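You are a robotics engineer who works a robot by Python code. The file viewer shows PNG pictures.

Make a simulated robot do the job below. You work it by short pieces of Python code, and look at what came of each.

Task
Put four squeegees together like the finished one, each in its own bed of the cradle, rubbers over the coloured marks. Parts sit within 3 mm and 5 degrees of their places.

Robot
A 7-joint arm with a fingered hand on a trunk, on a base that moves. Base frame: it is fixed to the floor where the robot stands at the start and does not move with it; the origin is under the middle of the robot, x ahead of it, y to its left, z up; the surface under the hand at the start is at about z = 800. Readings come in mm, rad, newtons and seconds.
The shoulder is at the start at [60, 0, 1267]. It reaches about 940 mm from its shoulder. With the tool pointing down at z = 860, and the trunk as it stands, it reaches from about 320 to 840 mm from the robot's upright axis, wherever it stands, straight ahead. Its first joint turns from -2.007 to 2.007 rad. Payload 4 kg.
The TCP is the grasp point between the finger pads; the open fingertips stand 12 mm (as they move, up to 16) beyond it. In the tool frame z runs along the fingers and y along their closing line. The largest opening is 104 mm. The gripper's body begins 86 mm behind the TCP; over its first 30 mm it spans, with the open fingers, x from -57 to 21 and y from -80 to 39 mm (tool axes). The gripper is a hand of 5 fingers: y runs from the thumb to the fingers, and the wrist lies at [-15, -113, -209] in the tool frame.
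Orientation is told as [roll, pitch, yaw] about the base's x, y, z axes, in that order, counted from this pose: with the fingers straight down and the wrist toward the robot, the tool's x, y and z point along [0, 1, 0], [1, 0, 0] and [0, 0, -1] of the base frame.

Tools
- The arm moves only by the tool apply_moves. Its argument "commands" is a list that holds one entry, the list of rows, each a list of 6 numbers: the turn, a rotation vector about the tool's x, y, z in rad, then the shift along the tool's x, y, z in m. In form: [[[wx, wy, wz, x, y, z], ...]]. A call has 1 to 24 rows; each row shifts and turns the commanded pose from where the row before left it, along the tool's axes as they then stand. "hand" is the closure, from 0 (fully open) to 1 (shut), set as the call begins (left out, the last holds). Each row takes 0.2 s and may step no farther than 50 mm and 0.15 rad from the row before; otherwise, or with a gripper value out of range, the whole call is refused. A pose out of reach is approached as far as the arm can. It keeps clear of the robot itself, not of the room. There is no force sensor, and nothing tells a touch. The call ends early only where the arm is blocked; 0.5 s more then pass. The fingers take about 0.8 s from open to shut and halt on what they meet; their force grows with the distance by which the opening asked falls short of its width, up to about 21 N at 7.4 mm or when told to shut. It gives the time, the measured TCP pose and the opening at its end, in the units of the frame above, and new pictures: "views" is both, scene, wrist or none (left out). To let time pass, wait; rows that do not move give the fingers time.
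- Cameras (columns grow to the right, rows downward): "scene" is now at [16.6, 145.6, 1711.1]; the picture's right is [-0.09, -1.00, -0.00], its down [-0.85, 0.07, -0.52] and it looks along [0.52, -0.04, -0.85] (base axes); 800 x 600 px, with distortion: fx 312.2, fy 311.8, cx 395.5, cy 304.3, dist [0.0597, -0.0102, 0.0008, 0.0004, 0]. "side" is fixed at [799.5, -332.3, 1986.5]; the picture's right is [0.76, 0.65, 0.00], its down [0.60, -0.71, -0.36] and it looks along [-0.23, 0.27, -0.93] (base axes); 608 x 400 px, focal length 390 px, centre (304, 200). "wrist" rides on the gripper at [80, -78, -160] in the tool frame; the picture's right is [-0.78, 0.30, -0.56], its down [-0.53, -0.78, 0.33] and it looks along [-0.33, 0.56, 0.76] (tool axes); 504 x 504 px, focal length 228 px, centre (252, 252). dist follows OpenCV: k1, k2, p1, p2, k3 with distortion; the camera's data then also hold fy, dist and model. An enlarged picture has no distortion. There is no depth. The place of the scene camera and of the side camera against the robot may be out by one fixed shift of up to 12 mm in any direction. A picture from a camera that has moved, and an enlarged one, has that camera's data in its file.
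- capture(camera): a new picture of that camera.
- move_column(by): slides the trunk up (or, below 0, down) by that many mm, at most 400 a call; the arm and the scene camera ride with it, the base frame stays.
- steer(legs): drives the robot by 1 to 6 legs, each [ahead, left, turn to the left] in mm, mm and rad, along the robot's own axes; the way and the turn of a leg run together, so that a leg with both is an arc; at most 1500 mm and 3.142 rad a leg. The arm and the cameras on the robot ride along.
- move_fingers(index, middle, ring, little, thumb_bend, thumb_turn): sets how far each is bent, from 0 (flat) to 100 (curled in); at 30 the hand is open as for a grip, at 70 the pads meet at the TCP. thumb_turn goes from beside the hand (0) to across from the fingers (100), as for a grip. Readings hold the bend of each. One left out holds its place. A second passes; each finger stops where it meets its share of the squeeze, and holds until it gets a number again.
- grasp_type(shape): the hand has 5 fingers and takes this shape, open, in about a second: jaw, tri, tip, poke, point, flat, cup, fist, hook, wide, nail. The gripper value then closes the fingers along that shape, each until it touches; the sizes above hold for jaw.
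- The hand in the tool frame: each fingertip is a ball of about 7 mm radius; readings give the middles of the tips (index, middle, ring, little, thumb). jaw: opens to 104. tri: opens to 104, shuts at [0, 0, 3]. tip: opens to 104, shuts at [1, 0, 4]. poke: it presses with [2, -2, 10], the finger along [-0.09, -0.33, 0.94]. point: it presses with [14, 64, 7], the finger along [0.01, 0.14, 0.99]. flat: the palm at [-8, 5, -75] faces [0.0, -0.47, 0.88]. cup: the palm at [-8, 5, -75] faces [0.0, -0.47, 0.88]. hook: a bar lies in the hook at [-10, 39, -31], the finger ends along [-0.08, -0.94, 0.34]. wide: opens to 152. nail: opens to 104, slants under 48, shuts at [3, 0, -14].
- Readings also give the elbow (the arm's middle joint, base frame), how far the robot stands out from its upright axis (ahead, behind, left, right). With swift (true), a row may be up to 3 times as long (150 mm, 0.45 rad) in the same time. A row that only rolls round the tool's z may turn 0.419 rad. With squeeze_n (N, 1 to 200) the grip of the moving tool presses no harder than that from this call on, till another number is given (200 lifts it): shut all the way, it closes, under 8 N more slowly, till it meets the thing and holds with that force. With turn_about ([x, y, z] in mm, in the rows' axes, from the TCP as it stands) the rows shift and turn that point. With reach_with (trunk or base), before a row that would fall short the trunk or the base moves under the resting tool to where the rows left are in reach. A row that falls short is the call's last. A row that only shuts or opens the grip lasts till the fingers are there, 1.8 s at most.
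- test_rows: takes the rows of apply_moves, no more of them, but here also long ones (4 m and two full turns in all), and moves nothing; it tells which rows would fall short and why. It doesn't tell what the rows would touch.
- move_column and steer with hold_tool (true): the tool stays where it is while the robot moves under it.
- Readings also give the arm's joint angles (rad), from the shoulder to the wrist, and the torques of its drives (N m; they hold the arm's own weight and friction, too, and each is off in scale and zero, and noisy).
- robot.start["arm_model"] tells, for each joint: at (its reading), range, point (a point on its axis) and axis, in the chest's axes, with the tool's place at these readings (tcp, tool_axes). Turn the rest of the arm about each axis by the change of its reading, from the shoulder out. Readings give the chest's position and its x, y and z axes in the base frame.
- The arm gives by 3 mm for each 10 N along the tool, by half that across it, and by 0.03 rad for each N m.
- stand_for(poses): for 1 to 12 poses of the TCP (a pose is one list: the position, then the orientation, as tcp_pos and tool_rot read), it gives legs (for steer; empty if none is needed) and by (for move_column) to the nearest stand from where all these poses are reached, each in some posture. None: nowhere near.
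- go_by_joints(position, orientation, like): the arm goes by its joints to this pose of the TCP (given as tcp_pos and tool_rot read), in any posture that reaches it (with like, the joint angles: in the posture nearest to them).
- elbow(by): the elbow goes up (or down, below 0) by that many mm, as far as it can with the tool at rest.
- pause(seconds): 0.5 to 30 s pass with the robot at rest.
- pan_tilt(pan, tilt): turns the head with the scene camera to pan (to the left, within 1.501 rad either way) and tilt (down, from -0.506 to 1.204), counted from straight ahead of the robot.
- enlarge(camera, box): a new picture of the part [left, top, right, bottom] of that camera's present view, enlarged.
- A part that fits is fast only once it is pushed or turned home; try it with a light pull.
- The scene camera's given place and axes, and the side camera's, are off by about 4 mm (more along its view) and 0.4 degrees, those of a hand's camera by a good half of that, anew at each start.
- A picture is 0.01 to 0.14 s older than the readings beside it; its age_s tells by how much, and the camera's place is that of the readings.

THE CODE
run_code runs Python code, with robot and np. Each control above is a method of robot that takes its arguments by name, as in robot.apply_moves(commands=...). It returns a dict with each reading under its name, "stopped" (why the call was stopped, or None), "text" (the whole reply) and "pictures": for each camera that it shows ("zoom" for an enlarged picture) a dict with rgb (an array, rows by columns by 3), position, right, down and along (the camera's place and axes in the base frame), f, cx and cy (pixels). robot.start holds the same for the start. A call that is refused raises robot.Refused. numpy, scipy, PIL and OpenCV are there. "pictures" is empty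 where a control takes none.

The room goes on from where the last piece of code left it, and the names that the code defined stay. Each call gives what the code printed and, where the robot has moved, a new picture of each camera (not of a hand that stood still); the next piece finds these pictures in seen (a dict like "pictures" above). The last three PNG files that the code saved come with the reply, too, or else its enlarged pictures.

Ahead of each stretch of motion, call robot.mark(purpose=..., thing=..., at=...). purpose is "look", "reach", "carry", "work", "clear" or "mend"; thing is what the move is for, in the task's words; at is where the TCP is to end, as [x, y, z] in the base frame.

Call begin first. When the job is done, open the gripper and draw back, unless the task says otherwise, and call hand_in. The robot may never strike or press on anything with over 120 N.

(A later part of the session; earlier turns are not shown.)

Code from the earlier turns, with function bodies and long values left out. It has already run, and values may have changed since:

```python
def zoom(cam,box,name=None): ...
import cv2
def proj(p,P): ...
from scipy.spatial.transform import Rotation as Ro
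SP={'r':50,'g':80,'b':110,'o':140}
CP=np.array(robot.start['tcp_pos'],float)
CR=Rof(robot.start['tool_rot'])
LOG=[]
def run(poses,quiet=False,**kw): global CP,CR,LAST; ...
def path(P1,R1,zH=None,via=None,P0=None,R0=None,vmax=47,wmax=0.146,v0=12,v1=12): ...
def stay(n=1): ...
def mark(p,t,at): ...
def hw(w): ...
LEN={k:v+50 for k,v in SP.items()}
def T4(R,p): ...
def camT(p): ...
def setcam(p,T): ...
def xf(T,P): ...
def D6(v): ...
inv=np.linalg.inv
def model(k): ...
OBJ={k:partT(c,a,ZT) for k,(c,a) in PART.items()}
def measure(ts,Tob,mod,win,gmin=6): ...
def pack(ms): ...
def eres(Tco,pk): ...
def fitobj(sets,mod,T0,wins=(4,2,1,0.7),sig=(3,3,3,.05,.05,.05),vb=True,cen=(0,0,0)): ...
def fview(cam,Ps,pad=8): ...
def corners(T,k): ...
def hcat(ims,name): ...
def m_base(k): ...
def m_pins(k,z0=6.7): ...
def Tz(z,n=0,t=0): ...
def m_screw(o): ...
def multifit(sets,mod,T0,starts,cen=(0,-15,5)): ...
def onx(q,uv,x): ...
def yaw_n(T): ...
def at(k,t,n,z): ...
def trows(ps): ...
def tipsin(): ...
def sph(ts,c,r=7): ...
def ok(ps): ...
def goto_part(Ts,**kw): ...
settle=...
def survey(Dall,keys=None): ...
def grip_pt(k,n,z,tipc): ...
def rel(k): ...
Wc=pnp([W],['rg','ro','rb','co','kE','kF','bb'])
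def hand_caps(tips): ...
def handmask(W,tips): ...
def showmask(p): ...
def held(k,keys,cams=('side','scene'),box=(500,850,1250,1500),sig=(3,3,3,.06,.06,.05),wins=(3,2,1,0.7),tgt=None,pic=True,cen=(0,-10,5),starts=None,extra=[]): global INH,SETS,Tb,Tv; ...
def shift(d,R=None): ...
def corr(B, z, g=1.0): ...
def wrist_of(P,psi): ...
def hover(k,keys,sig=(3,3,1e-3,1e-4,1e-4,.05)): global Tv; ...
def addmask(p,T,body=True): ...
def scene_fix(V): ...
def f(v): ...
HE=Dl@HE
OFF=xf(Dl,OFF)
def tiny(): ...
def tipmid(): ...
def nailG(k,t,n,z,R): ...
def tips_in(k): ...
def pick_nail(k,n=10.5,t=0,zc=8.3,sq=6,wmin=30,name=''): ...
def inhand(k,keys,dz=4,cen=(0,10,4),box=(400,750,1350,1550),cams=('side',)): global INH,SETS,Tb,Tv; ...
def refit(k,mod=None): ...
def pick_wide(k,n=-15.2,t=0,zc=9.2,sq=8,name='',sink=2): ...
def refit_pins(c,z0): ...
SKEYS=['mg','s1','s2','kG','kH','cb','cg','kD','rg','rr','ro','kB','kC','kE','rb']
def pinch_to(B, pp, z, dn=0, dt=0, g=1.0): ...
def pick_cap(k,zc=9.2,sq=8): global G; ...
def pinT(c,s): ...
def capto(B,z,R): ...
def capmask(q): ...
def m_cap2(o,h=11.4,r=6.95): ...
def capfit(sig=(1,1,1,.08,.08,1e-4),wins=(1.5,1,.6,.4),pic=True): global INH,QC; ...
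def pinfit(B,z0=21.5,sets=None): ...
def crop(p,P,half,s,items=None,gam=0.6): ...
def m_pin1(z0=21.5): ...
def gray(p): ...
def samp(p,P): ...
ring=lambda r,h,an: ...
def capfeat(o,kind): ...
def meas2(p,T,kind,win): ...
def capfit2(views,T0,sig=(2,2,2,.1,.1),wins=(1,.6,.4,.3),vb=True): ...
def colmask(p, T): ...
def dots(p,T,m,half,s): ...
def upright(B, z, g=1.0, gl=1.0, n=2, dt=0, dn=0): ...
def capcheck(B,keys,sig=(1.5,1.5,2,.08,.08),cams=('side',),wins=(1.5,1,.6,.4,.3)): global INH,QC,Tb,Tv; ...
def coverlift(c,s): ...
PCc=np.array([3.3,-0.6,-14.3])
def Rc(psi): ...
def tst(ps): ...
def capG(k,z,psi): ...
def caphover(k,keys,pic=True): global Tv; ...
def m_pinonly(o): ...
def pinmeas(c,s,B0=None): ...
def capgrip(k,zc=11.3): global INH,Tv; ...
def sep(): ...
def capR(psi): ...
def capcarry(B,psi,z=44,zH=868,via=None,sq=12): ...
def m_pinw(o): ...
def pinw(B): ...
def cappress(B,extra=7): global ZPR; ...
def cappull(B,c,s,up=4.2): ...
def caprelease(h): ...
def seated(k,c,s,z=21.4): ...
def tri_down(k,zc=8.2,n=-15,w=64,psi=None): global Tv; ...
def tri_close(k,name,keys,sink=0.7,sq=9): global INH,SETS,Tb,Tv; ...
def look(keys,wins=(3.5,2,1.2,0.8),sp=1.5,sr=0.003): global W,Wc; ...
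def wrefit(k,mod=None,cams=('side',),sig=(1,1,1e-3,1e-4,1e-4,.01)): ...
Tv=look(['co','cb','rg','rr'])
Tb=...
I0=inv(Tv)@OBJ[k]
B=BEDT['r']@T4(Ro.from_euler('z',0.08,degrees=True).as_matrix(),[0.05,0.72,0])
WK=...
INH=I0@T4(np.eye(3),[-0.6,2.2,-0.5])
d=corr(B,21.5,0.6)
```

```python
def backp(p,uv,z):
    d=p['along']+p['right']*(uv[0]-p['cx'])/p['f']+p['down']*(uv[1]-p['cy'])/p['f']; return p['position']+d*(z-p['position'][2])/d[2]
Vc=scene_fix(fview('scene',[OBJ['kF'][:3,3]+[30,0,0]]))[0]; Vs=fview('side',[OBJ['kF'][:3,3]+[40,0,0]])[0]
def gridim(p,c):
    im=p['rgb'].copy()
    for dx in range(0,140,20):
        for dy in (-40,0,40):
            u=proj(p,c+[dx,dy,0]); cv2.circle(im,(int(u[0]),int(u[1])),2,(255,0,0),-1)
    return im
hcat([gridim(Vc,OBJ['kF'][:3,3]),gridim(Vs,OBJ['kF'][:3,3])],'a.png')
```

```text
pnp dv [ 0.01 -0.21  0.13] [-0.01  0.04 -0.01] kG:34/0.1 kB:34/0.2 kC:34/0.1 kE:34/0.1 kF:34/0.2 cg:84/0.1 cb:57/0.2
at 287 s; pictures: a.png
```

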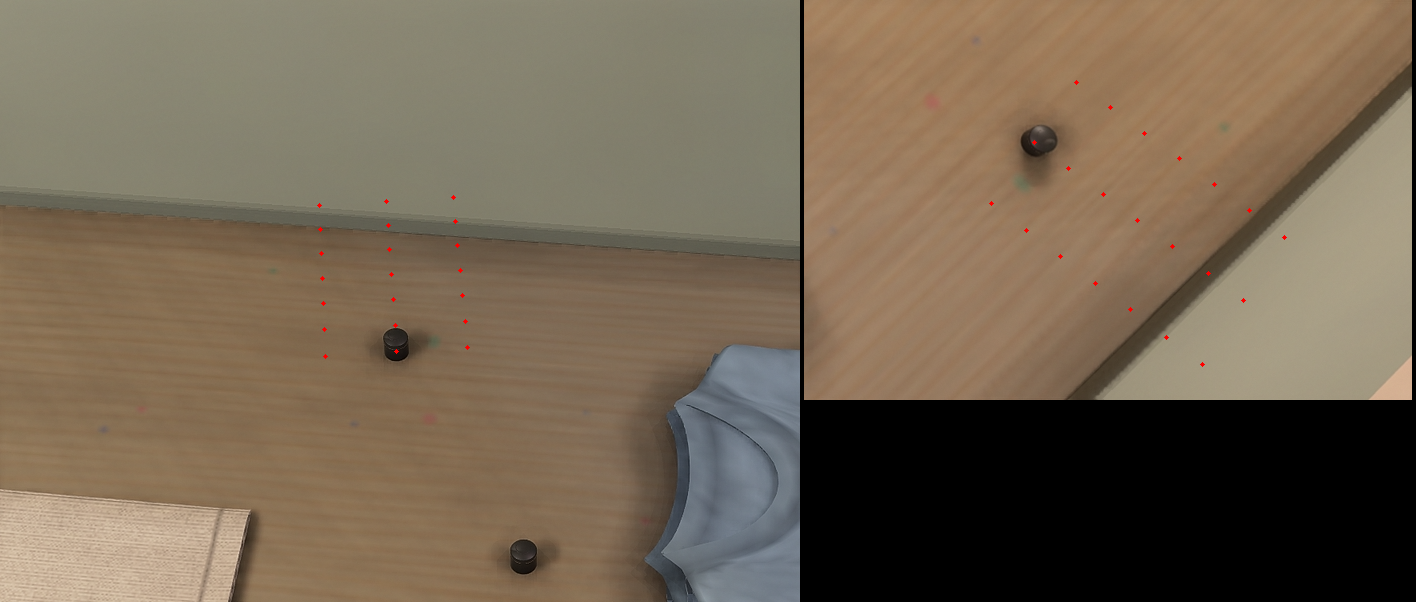

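```python
d=corr(B,12.4,0.5); r=run([shift(d*[.7,.7,.55]),shift(d)]); print(r['fingertips'],r['joint torques'])
mark('clear','red cover',CP+[0,0,30]); r=run(stay(),hand=hw(60),quiet=True); print(r['fingertips'])
psi=-12; G=capG('kF',48,psi); print(G)
mark('reach','cap',capG('kF',11.3,psi))
ps=path(G,Rc(psi),zH=890,v0=10,v1=10)
if ok(ps):
    r=run(ps); LAST=robot.grasp_type(shape='nail')
    r=run([shift([0,0,-8]),shift([0,0,-17]),shift([0,0,-24])],hand=hw(26)); print(r['fingertips'][::4])
    OBJ['cr']=B@Tz(11); SKEYS[:]=['s1','s2','kG','kB','kC','cg','cb','co']; hcat(settle('cr'),'b.png')
    caphover('kF',['kF','kE'])
```

```text
t 288.1 tcp [551.9, -49.8, 834.5] rot [-0.06 -0.06 79.41] w 44.5 stop None | meas-cmd [-1.95 -1.07  1.16] [-0.19 -0.09  0.18]
[[8.7, 26.0, 4.5], [-9.5, 25.9, 4.0], [-25.0, -4.5, -65.0], [-37.1, -4.9, -71.5], [-0.5, -35.8, 2.9]] [0.77, -8.83, 5.22, 2.0, -0.03, -0.26, -0.07]
[[9.3, 37.0, 4.4], [-9.2, 36.4, 4.2], [-25.4, -6.6, -57.3], [-36.5, -7.3, -63.4], [0.2, -43.8, 3.4]]
[1033.48  144.01  833.55]
t 293.9 tcp [1030.3, 147.4, 837.8] rot [  0.29  -3.21 -11.8 ] w 59.9 stop None | meas-cmd [-3.18  3.39  4.25] [ 0.24 -0.26  0.21]
t 296.1 tcp [1031.8, 145.9, 811.3] rot [  0.29  -3.21 -11.8 ] w 34.8 stop None | meas-cmd [-1.68  1.89  1.75] [ 0.24 -0.26  0.21]
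[[2.0, 21.2, -14.1], [2.3, -23.1, -15.8]]
pnp dv [ 0.25 -0.02  0.19] [-0.    0.02 -0.01] kG:34/0.1 kB:34/0.1 kC:34/0.2 cg:98/0.1 cb:176/0.1 co:136/0.1
fit dv [ 0.3  -0.52  0.16] [-0.67 -0.54 -0.05] sd [0.17 0.31 0.56] [1.84 0.9  0.34] ['115/0.1', '40/0.1']
cr rel (array([ 0.35,  0.2 , 11.16]), array([-0.67, -0.54,  0.03]))
cr flat (array([ 0.39,  0.23, 11.  ]), array([-0.  , -0.  , -0.03]))
pnp dv [-0.94 -2.24  0.08] [ 0.01 -0.01  0.  ] kF:29/0.2
tool vis [1032.51  146.57  813.02] yaw -12.05 vis-read [ 1.26 -0.61  0.52] [ 0.02 -0.01  0.17]
capfit [ 0.03 -0.04  0.  ] [0. 0.] sd [0.03 0.03 0.   0.01 0.01] ['76/0.29']
pinch rel cap [-1.07  2.52 27.49] [[2.0, 21.2, -14.1], [2.3, -23.1, -15.8]]
at 296 s; pictures: scene, wrist, side, b.png, a.png
```

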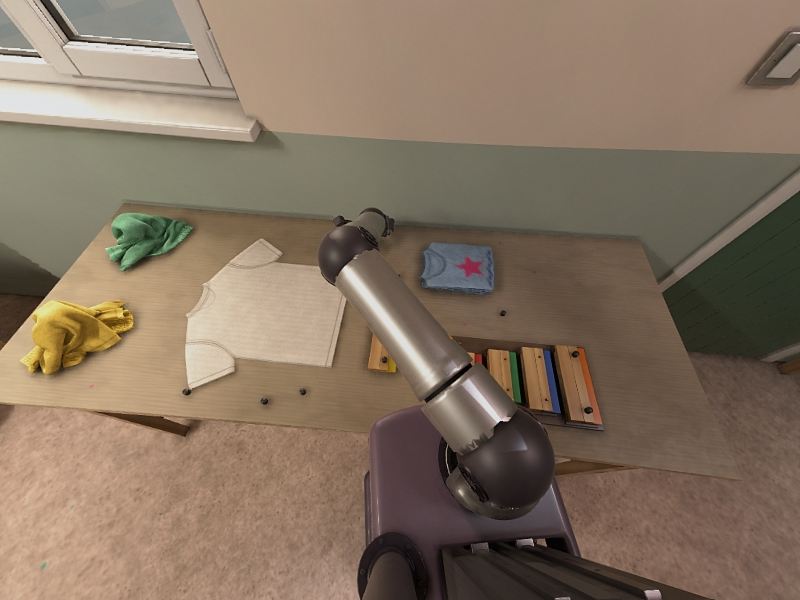

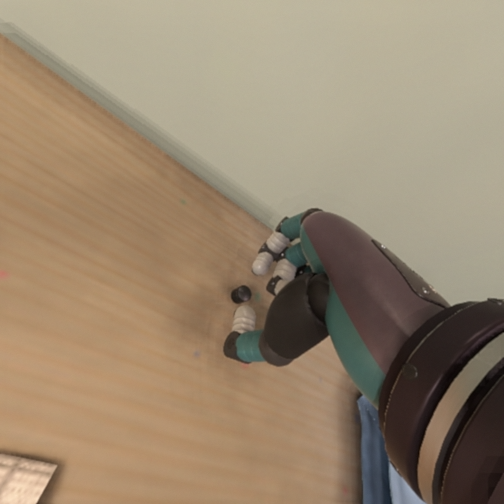

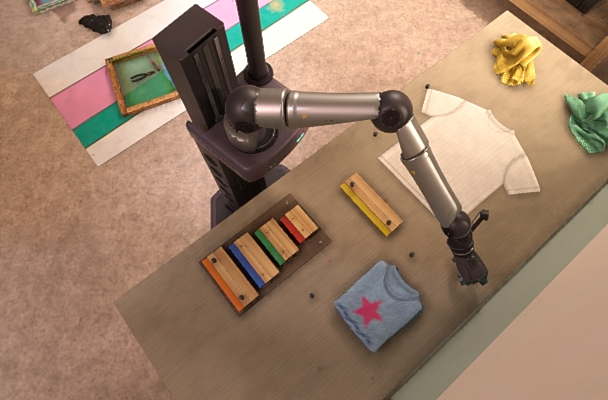

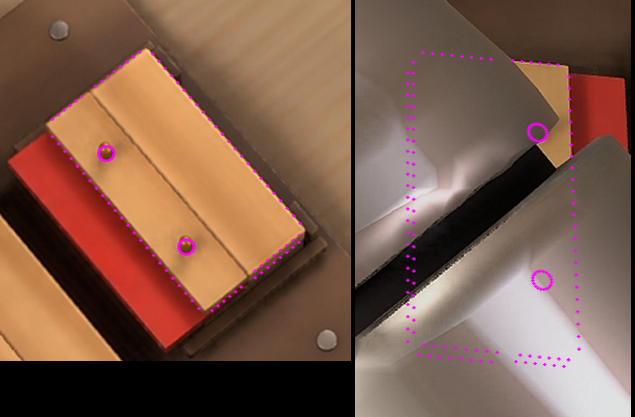

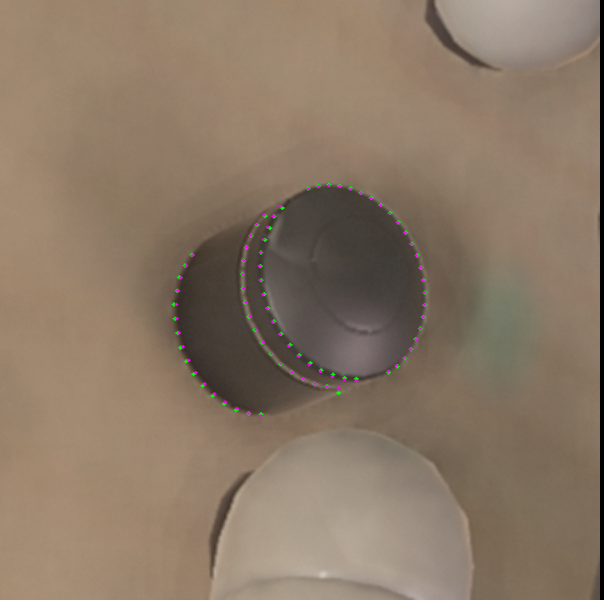

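```python
def capfree(k,box=None):
    # the loose cap in the tool frame, depth from its size
    u=proj(Wc[0],OBJ[k][:3,3]+[0,0,6])/4; b=[int(u[0]-42),int(u[1]-42)]; b+=[b[0]+84,b[1]+84]
    w=colmask(setcam(zoom('wrist',b),camT(Wc[0])),Tv); T,ms=capfit2([(w,'wrist')],OBJ[k],sig=(3,3,3,1e-4,1e-4),wins=(1,.6,.4,.3)); return T
T=capfree('kF'); print(T[:3,3]-OBJ['kF'][:3,3])
Bn=pinmeas('b',1)
def capgrip(k,zc=11.0):
    global Tv,INH
    d=OBJ[k][:3,3]+[0,0,zc]-xf(Tv,PCc); G=CP+d; R=CR; h=-d[2]; T0=inv(Tv)@T4(np.eye(3),OBJ[k][:3,3]-d)
    r=run([(G+[0,0,h*.5]-d*[.15,.15,0],R),(G+[0,0,h*.15],R),(G,R)],quiet=True); r=run(stay(),hand=1,squeeze_n=8)
    w=colmask(setcam(zoom('wrist',[205,245,289,329]),HE),np.eye(4)); best=[]
    for dx in (-2,0,2):
        for dy in (-1.5,1.5):
            T,ms=capfit2([(w,'wrist')],T4(np.eye(3),[dx,dy,0])@T0,sig=(2,2,1,.03,.03),wins=(1.5,1,.6,.4,.3),vb=False); pk=pack(ms[0])
            best.append((np.sum(np.exp(-(eres(inv(HE)@T,pk)/.5)**2)),T,ms))
    sc,INH,ms=max(best,key=lambda b:b[0])
    print('score',[round(b[0]) for b in best],'in tool',INH[:3,3].round(1),np.degrees(-INH[:2,2]).round(1),'tips rel cap (tool axes)',(np.array(LAST['fingertips'])[[0,4]]+OFF-INH[:3,3]).round(1).tolist()); hcat([dots(w,INH,ms[0],110,2.5)],'a.png')
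capgrip('kF')
```

```text
capfit [-0.32  0.43  0.75] [0. 0.] sd [0.15 0.2  0.35 0.01 0.01] ['76/0.26']
[-0.32  0.43  0.75]
pnp dv [ 0.25 -0.03  0.19] [-0.    0.02 -0.01] kG:34/0.1 kB:34/0.2 kC:34/0.2 cg:98/0.1 cb:173/0.1 co:137/0.1
fit dv [ 0.03  0.08 -0.  ] [0.71 0.06 0.03] sd [0.14 0.18 0.3 ] [1.12 0.29 0.14] ['147/0.1', '178/0.1']
cb rel (array([-0.51, -0.34, 11.  ]), array([ 0.71,  0.06, -0.17]))
cb flat (array([-0.52, -0.43, 11.  ]), array([ 0.  , -0.  , -0.18]))
pnp dv [ 0.24 -0.01  0.2 ] [-0.    0.02 -0.01] kG:34/0.1 kB:34/0.2 kC:34/0.2 cg:98/0.1 cb:174/0.1 co:136/0.1
side [0.62 0.37] scene [0.66 0.08] both [0.6  0.02] pin rel bed [55.08 -0.58]
t 299.0 tcp [1032.3, 142.4, 794.3] rot [  0.29  -3.21 -11.8 ] w 8.3 stop None | meas-cmd [-1.28 -1.65 -2.23] [-0.09  0.02  0.24]
score [4, 5, 34, 19, 34, 34] in tool [ 6.3 -1.5 -5.1] [-3.4 -2.3] tips rel cap (tool axes) [[-1.6, 12.1, -9.0], [-2.7, -11.1, -9.9]]
at 299 s; pictures: scene, wrist, side, b.png, a.png
```

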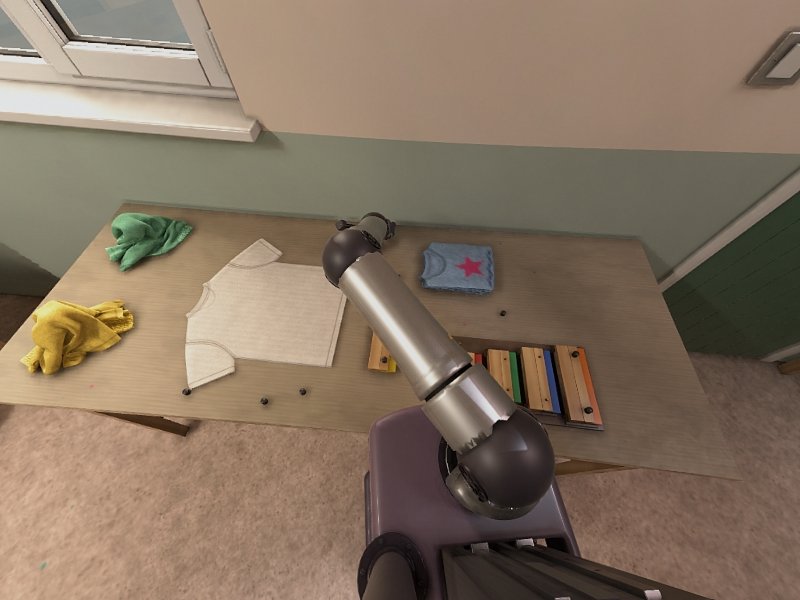

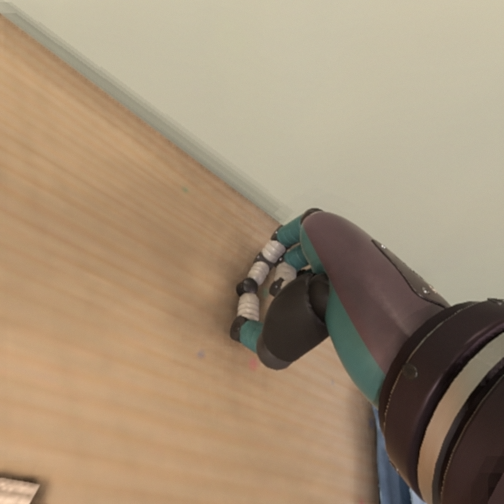

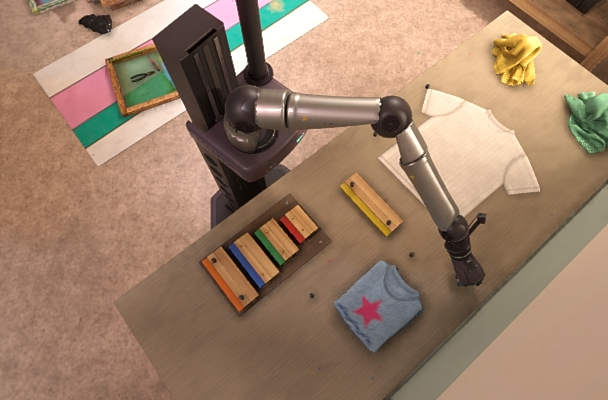

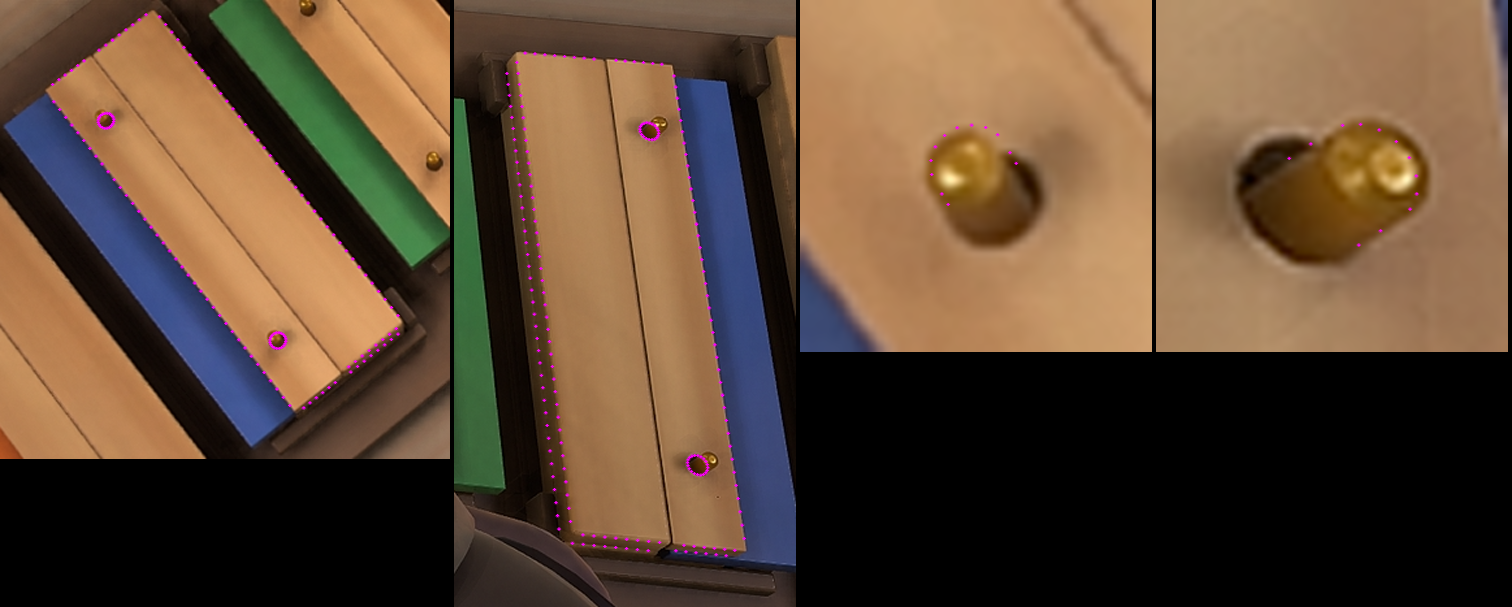

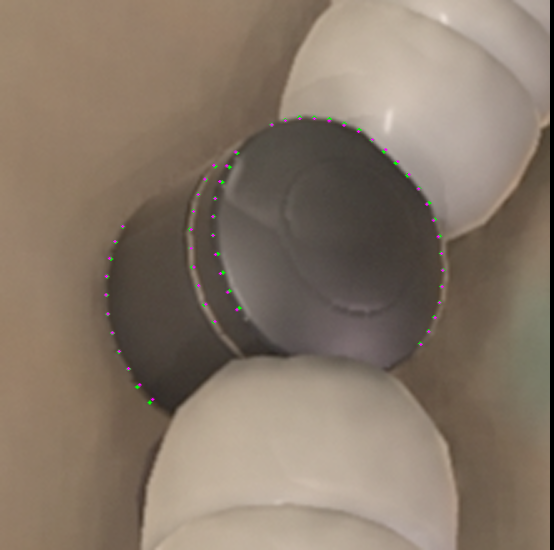

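```python
INH[:3,:3]=Ro.from_rotvec([0,np.radians(1.5),0]).as_matrix()@INH[:3,:3]; print(np.degrees(-INH[:2,2]))
B=Bn; capcarry(B,-125,zH=875)
WK=['cb','co','cg','kD','kH']; e=capcheck(B,WK); Bw=pinw(B)
```

```text
[-1.89 -2.31]
sep 22.578972518695355
t 305.4 tcp [461.8, -236.0, 847.1] rot [   1.89   -2.52 -124.68] w 6.4 stop None | meas-cmd [ 2.21 -5.09  0.69] [-0.17  0.12  0.41]
pnp dv [-0.11 -0.05 -0.7 ] [-0.14 -0.13 -0.16] cb:119/0.2 co:160/0.2 cg:94/0.2 kD:34/1.3 kH:34/0.7
tool vis [ 462.49 -233.2   848.02] yaw -124.79 vis-read [0.21 3.66 0.04] [ 0.08 -0.09  0.28]
wrist only [-3.42  1.55 44.95] [-4.3  1.4]
capfit [-0.05  0.05  0.11] [-0.02  0.03] sd [0.1  0.09 0.21 0.36 0.48] ['57/0.17', '29/0.18']
cap rel pin [-3.49  1.5  45.05] lean t,n [-4.3  1.4] in tool [ 6.4 -1.8 -4.5] [-6.4 -1.9] tips [[2.9, 9.0, -13.8], [1.9, -13.5, -15.4]]
fit dv [-0.19  0.51 -0.  ] [-0. -0.  0.] sd [1.12 0.56 0.  ] [0.01 0.01 0.01] ['5/0.2']
wrist pin [-0.19  0.51]
at 305 s; pictures: scene, wrist, side, a.png, b.png
```

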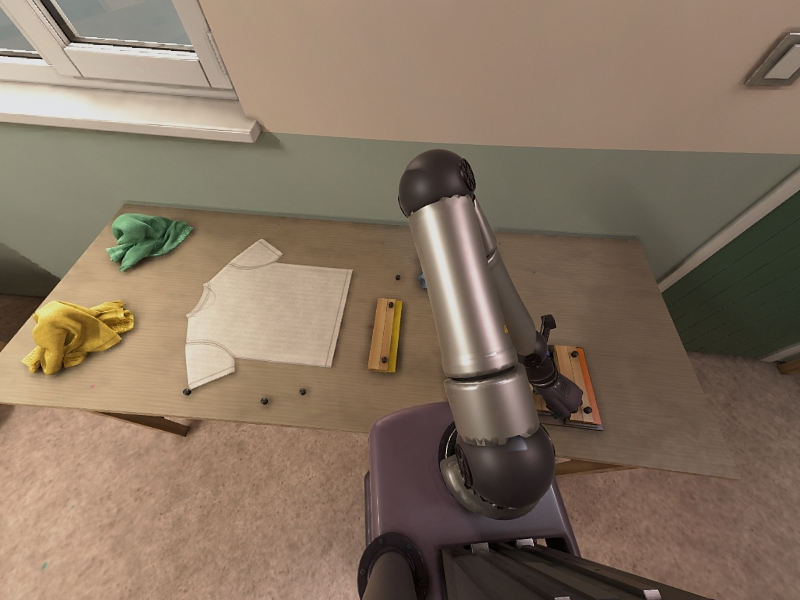

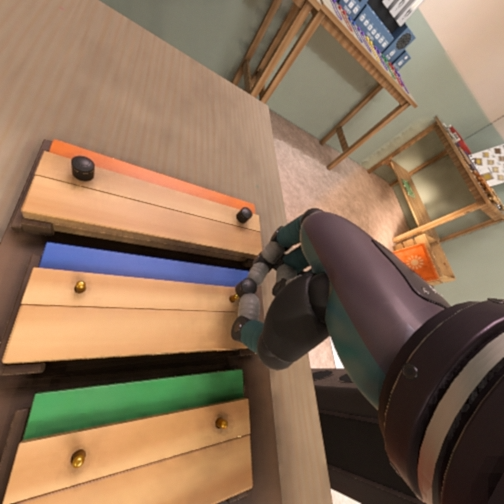

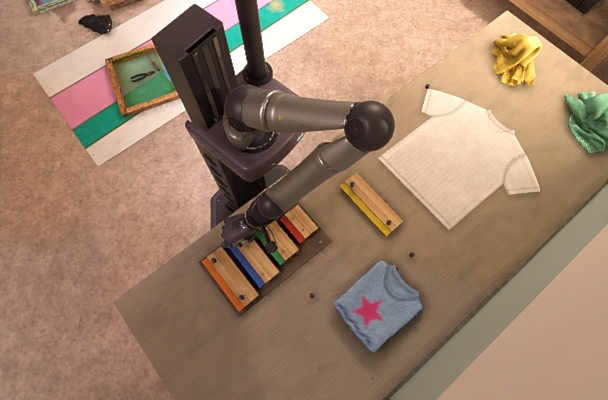

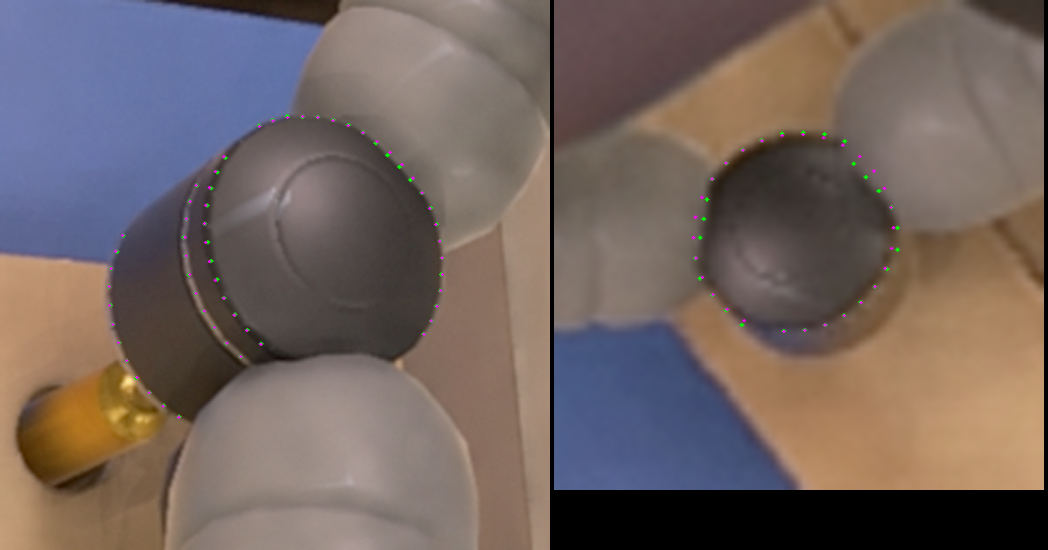

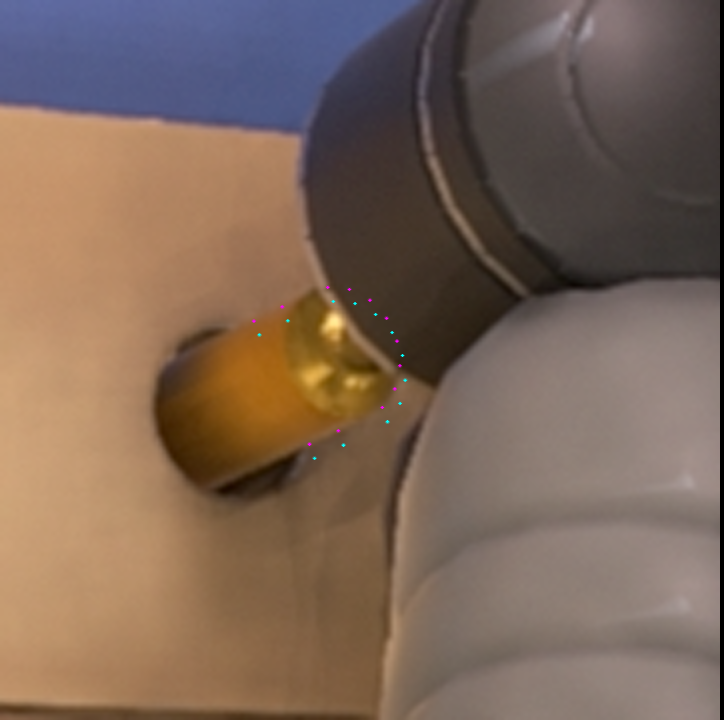

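```python
B[:3,3]=0.2*B[:3,3]+0.8*Bw[:3,3]; WK=['cb','co','cg']
def capnear(B,z=32.8,g=0.85):
    ps=upright(B,z,g=g,n=3); h=(inv(B)@Tb)[2,3]-z; P1=ps[-1][0]
    run([(ps[1][0]+[0,0,h*.2],ps[1][1]),(P1+[0,0,h*.15],ps[2][1]),ps[2]]); return capcheck(B,WK)
e=capnear(B)
```

```text
t 306.3 tcp [460.3, -232.0, 834.1] rot [   6.53   -1.78 -125.02] w 6.4 stop None | meas-cmd [ 0.09 -0.03 -1.17] [ 0.04 -0.17 -0.05]
pnp dv [ 1.13 -0.17 -1.74] [-0.14 -0.02 -0.  ] cb:106/0.2 co:148/0.1 cg:86/0.2
tool vis [ 460.45 -230.93  834.16] yaw -125.19 vis-read [-0.54  4.26  1.5 ] [-0.02 -0.03  0.12]
wrist only [-0.73 -0.31 31.38] [0.9 1.6]
capfit [-0.11  0.1   0.22] [-0.07  0.06] sd [0.13 0.12 0.26 0.36 0.59] ['54/0.19', '23/0.47']
cap rel pin [-0.84 -0.41 31.61] lean t,n [0.9 1.6] in tool [ 6.9 -1.5 -4.3] [-6.5 -3.6] tips [[4.7, 8.5, -14.6], [3.3, -12.6, -14.9]]
at 306 s; pictures: scene, wrist, side, a.png
```

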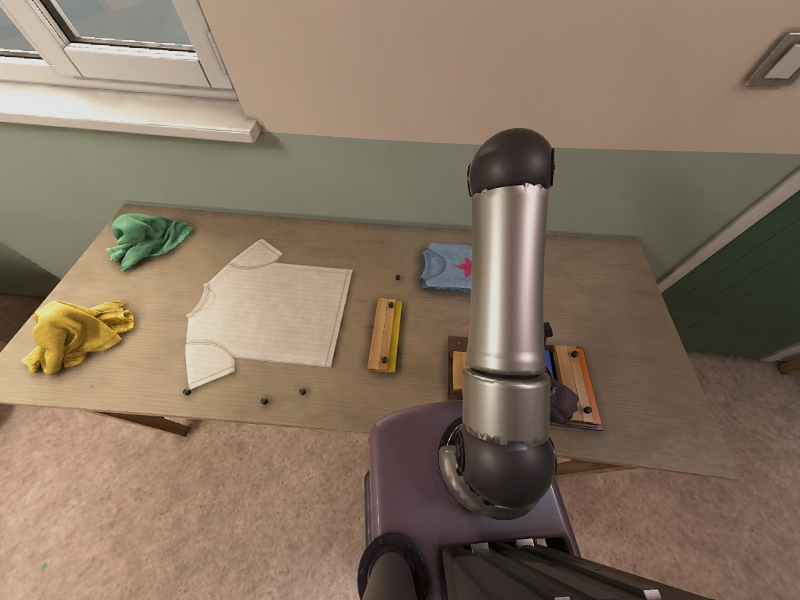

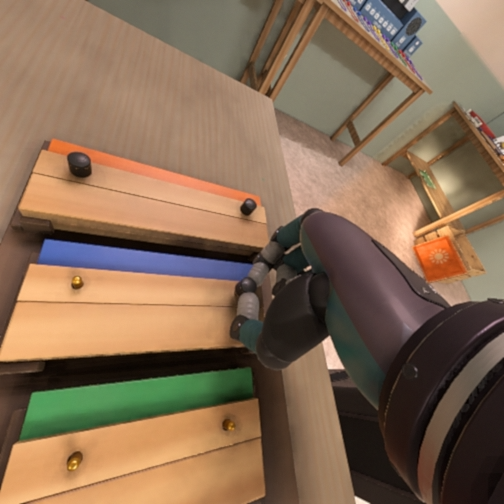

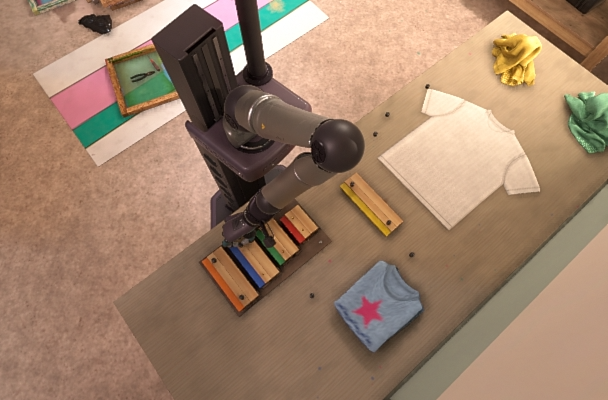

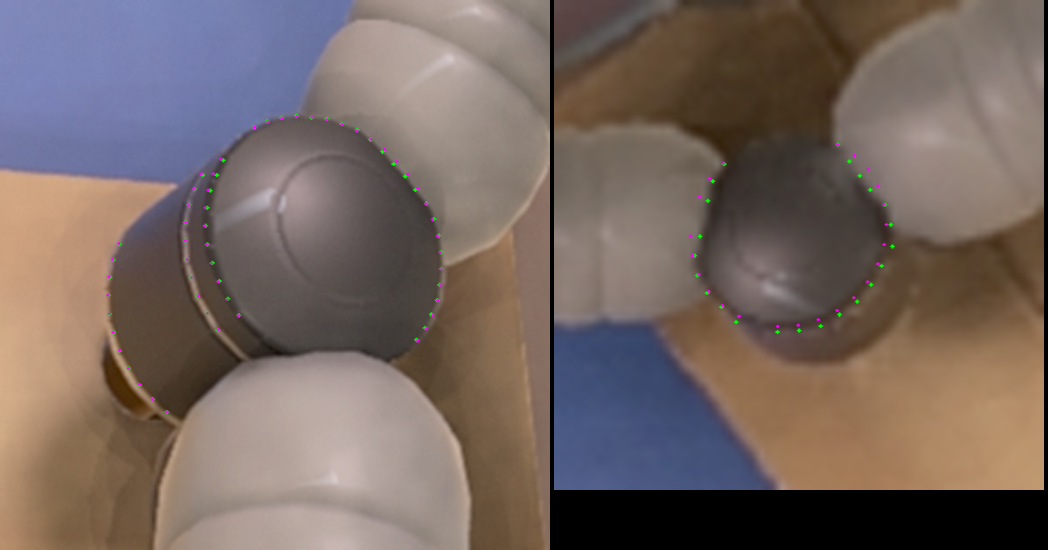

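```python
def capon(B,g=0.9):
    mark('work','cap',capto(B,21.5,CR)); d=corr(B,26,g); run([shift(d*[1,1,0.1]),shift(d*[1,1,.5]),shift(d)]); return capcheck(B,WK,sig=(1.5,1.5,3,.08,.08),wins=(2.5,1.5,1,.6,.4,.3))
e=capon(B)
```

```text
t 307.4 tcp [459.0, -234.0, 830.0] rot [   6.53   -1.78 -125.02] w 6.4 stop None | meas-cmd [-0.64 -2.84  1.45] [0.03 0.05 0.17]
pnp dv [ 0.78 -0.49 -0.36] [-0.04  0.01 -0.02] cb:105/0.5 co:150/0.2 cg:80/0.5
tool vis [ 458.82 -232.06  829.71] yaw -125.23 vis-read [-1.1   3.13  0.53] [-0.09  0.02  0.17]
wrist only [ 0.53  1.15 27.18] [0.9 1.8]
capfit [ 0.06 -0.04 -0.11] [-0.12  0.19] sd [0.14 0.12 0.26 0.37 0.58] ['54/0.19', '22/0.45']
cap rel pin [ 0.59  1.17 27.07] lean t,n [0.8 2. ] in tool [ 6.9 -1.3 -4.3] [-6.6 -4.1] tips [[4.7, 8.5, -14.6], [3.3, -12.6, -14.9]]
at 307 s; pictures: scene, wrist, side, a.png
```

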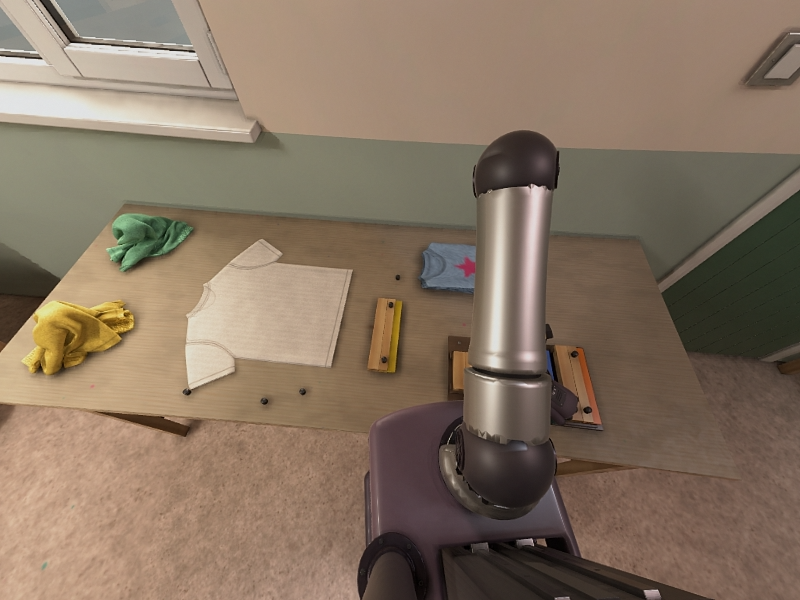

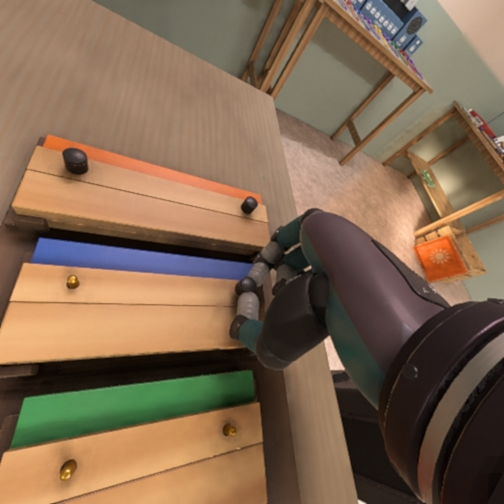

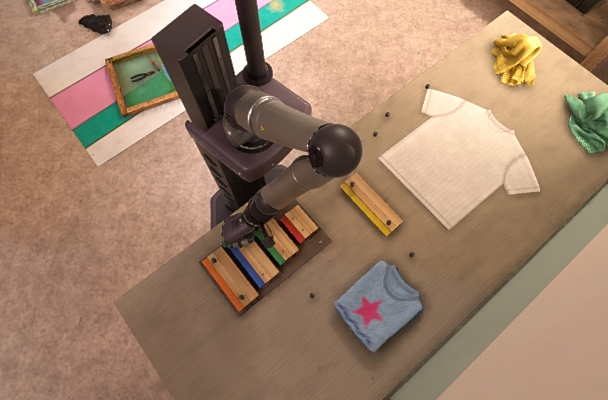

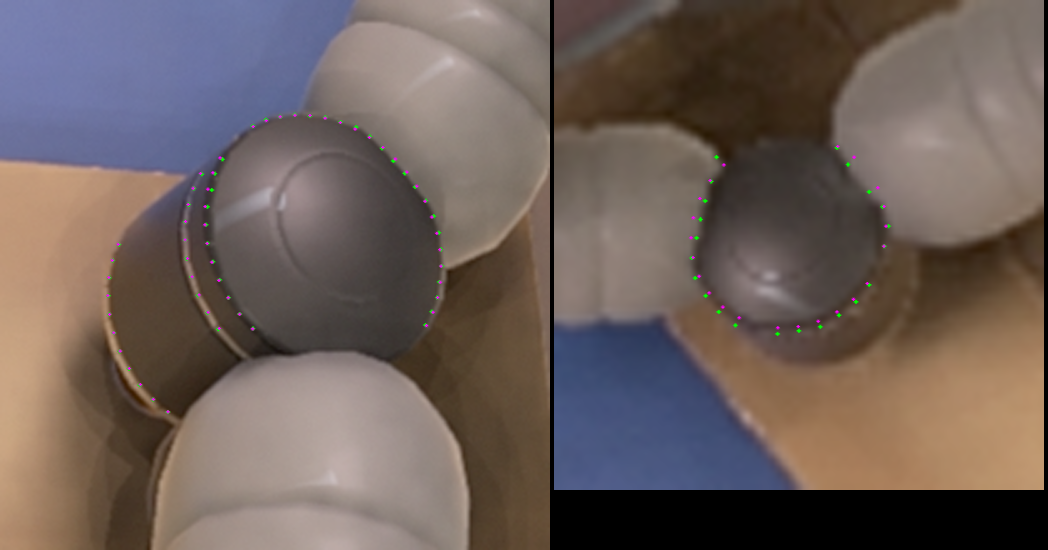

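```python
def cappress(B,extra=7,g=0.7):
    global ZPR
    h=(inv(B)@Tb)[2,3]-21.4; z0=Tv[2,3]; d=corr(B,0,g)*[1,1,0]
    r=run([shift(d+[0,0,-h*.4]),shift(d+[0,0,-h-.5]),shift(d+[0,0,-h-extra/2]),shift(d+[0,0,-h-extra])],hand=1,squeeze_n=200)
    e=capcheck(B,WK,sig=(1,1,3,.05,.05),wins=(2.5,1.5,1,.6,.4,.3)); ZPR=h+extra-(z0-Tv[2,3]); print('arm gave',ZPR); return e
e=cappress(B)
```

```text
t 308.5 tcp [458.5, -233.2, 823.5] rot [   6.88   -1.89 -125.13] w 7.2 stop None | meas-cmd [-0.87 -1.87  6.47] [-0.21 -0.29  0.11]
pnp dv [ 0.55  0.24 -0.55] [-0.06 -0.12  0.05] cb:93/0.3 co:151/0.1 cg:70/0.1
tool vis [ 458.94 -231.37  822.75] yaw -125.25 vis-read [-0.38  3.74  0.01] [-0.12 -0.12  0.16]
wrist only [-0.1   0.58 21.46] [ 0.6 -0.9]
capfit [-0.03  0.04  0.09] [-0.1   0.07] sd [0.11 0.11 0.24 0.38 0.45] ['54/0.21', '24/0.33']
cap rel pin [-0.14  0.54 21.54] lean t,n [ 0.5 -0.8] in tool [ 7.8 -1.5 -5.5] [-6.3 -1.6] tips [[4.7, 8.5, -14.6], [2.2, -12.9, -16.1]]
arm gave 5.718686578514941
at 309 s; pictures: scene, wrist, side, a.png
```

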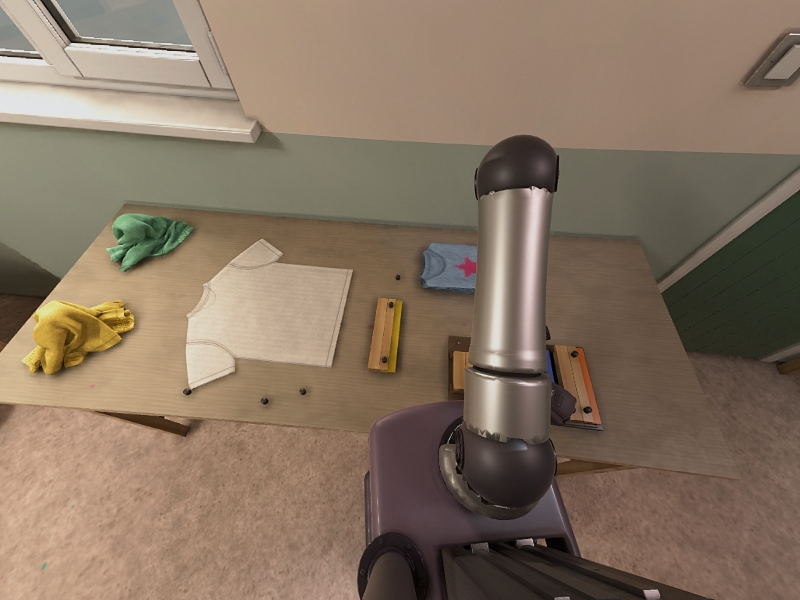

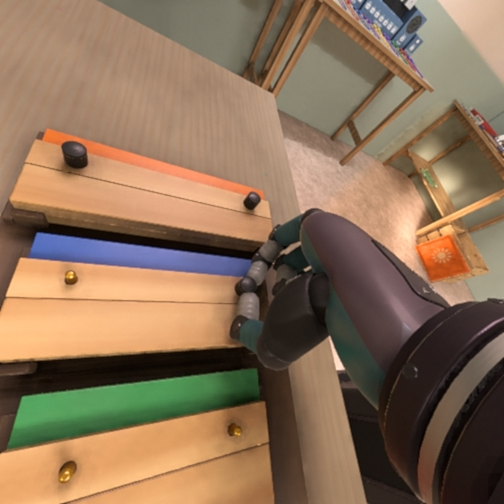

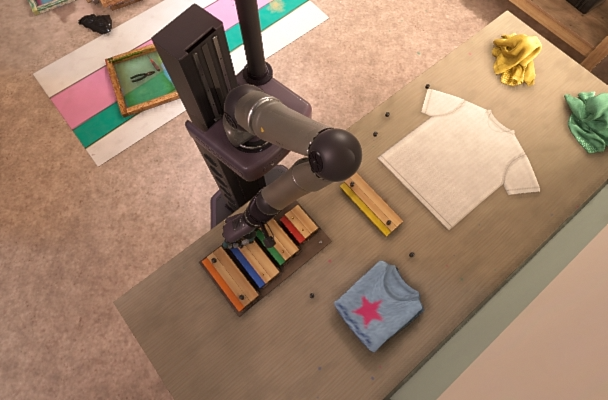

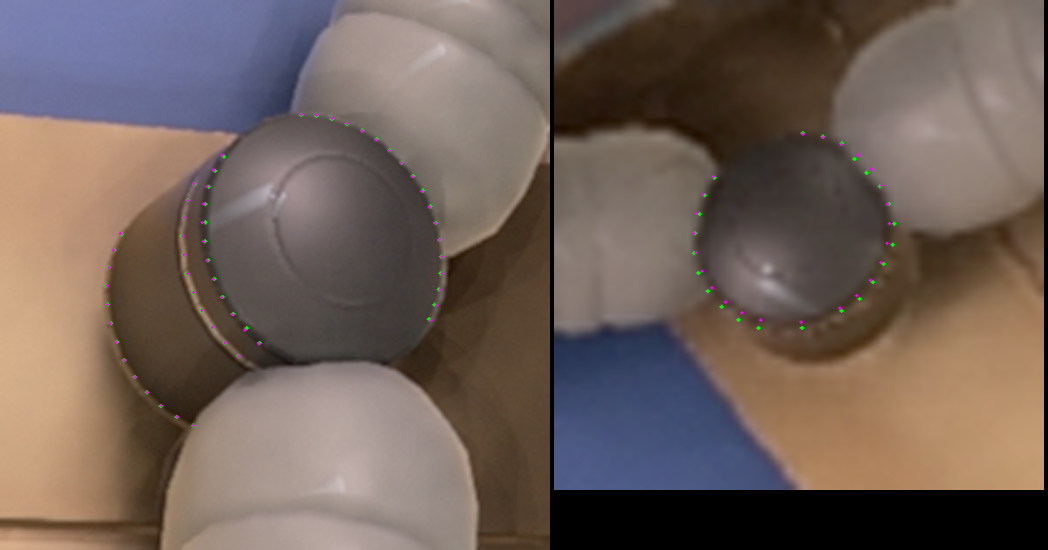

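```python
h=cappull(B,'b',1,up=5)
```

```text
t 309.3 tcp [460.0, -232.9, 825.3] rot [   6.65   -1.78 -125.13] w 4.9 stop None | meas-cmd [ 1.06 -1.53 -8.17] [0.5  0.21 0.11]
pnp dv [1.41 1.58 0.01] [-0.04 -0.15 -0.03] co:150/0.1 cg:60/0.1
tool vis [ 459.46 -231.03  824.27] yaw -125.19 vis-read [-1.32  4.92 -0.57] [-0.09 -0.12  0.24]
wrist only [-0.25  0.49 21.26] [ 0.3 -0.6]
cap rel pin [-0.25  0.49 21.26] lean t,n [ 0.3 -0.6] in tool [ 7.4 -1.1 -3.8] [-6.2 -1.4] tips [[4.1, 8.9, -12.6], [2.9, -12.1, -13.6]]
cap rose -0.1; cover rose (score, mm) [(35, np.float64(0.2)), (35, np.float64(0.1))]
at 309 s; pictures: scene, wrist, side, a.png, b.png
```

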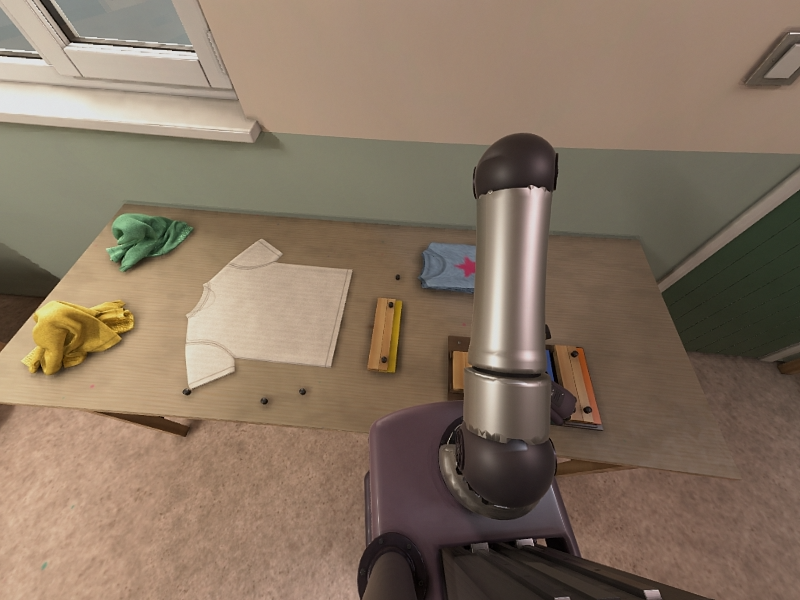

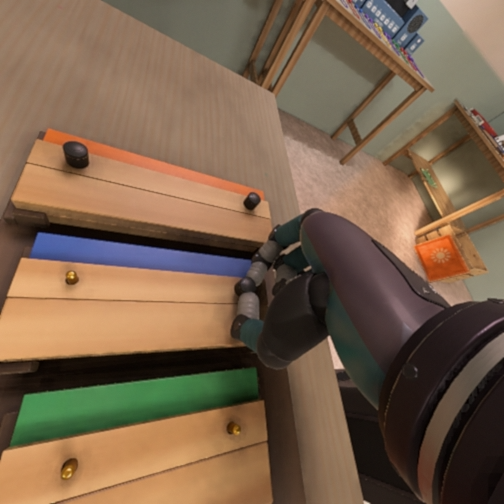

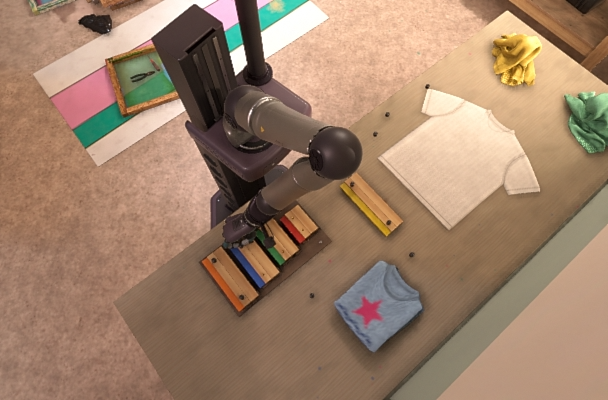

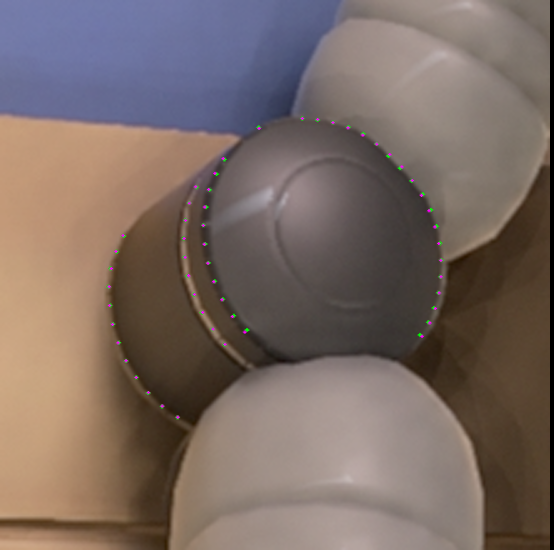

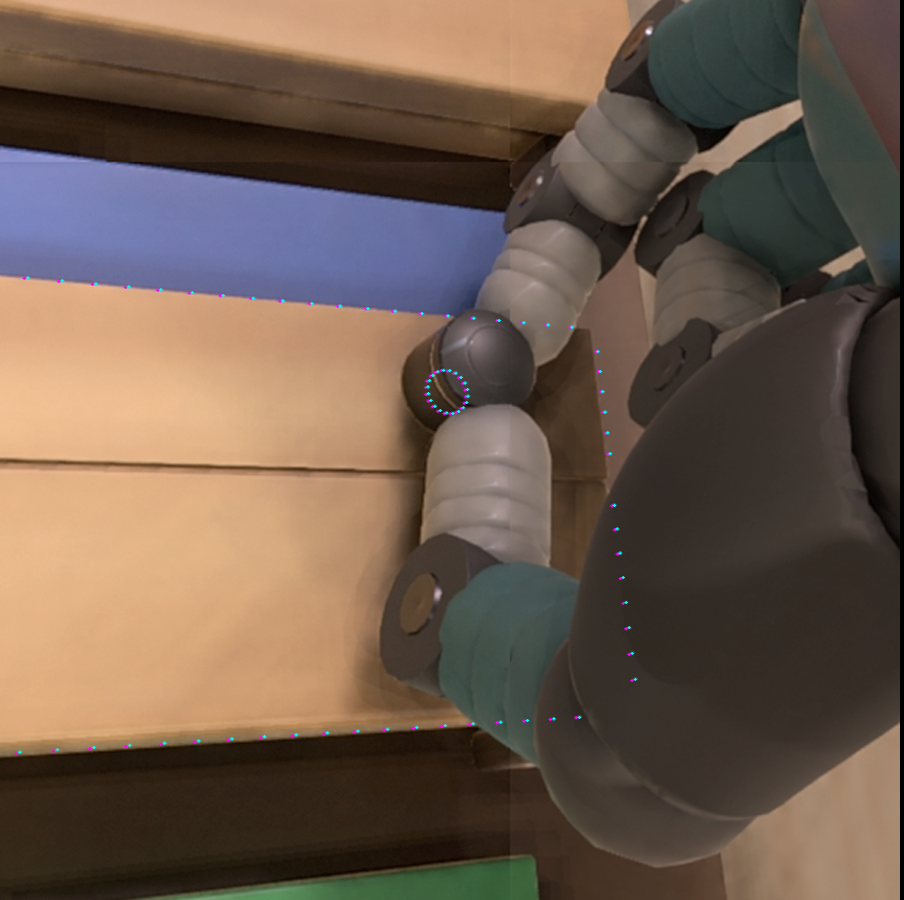

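```python
print([r_['joint torques'] for _,_,r_ in LOG[-4:]])
ZPR=0
def cappull(B,c,s,up=5.5):
    r=run(([shift([0,0,ZPR*.7])] if ZPR else [])+[shift([0,0,ZPR+up])]); k='c'+c; print(r['joint torques'])
    e=capcheck(B,[x for x in WK if x[1]!=c or x[0]=='m'],cams=()); h=e[2,3]-21.4; L=LEN[c]/2; cen=(-s*L,-15,0)
    best=[]; Vs=[addmask(p,Tv) for p in fview('side',corners(OBJ[k],k))]
    for dz in (0,h):
        a_=-s*dz/(L+SP[c]/2); Cn=T4(np.eye(3),cen); T0=OBJ[k]@Cn@D6(np.array([0,0,0,0,a_,0.]))@inv(Cn)
        T=fitobj([Wc,Vs],model(k),T0,wins=(1.5,1.2,.8),sig=(1,1,.4,.03,.05,.01),vb=False,cen=cen)
        ms=measure(Wc,T,model(k),.8); pk=pack(ms); sc=np.sum(np.exp(-(eres(inv(camT(Wc[0]))@T,pk)/0.6)**2)*pk[3]/Wc[0]['f'])
        best.append((sc,xf(inv(OBJ[k])@T,[s*SP[c]/2,0,0])[2],T))
    print('cap rose %.1f;'%h,'cover rose (score, mm)',[(round(b[0]),round(float(b[1]),1)) for b in best]); T=max(best,key=lambda b:b[0])[2]
    hcat([crop(Wc[0],xf(B,[0,-8,20]),300,1.3,[(T,model(k)),(OBJ[k],model(k))],gam=.8)],'b.png'); return h
h=cappull(B,'b',1,up=3)
```

```text
[[1.31, -9.6, -2.41, 2.76, -0.04, -0.69, -0.02], [1.73, -9.28, -2.49, 2.87, 0.14, -0.74, 0.12], [2.16, -7.02, 2.99, 1.09, -0.88, 1.04, -0.24], [0.67, -9.53, -2.72, 2.05, 0.03, -0.67, 0.05]]
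t 309.8 tcp [459.5, -233.2, 827.1] rot [   6.65   -1.78 -125.13] w 4.3 stop None | meas-cmd [ 0.04 -2.17 -0.17] [0.05 0.06 0.06]
[0.63, -10.21, -3.09, 1.81, 0.08, -0.75, 0.0]
pnp dv [1.15 0.15 0.11] [-0.07 -0.12  0.04] co:155/0.1 cg:69/0.3
tool vis [ 459.84 -231.87  827.03] yaw -125.26 vis-read [-1.23  3.61 -0.16] [-0.1  -0.12  0.17]
wrist only [-0.7   1.2  23.82] [-0.6 -0.6]
cap rel pin [-0.7   1.2  23.82] lean t,n [-0.6 -0.6] in tool [ 7.3 -1.1 -3.6] [-6.9 -1. ] tips [[4.1, 8.9, -12.6], [2.9, -12.1, -13.6]]
cap rose 2.4; cover rose (score, mm) [(34, 2.4), (35, 2.5)]
at 310 s; pictures: scene, wrist, side, a.png, b.png
```

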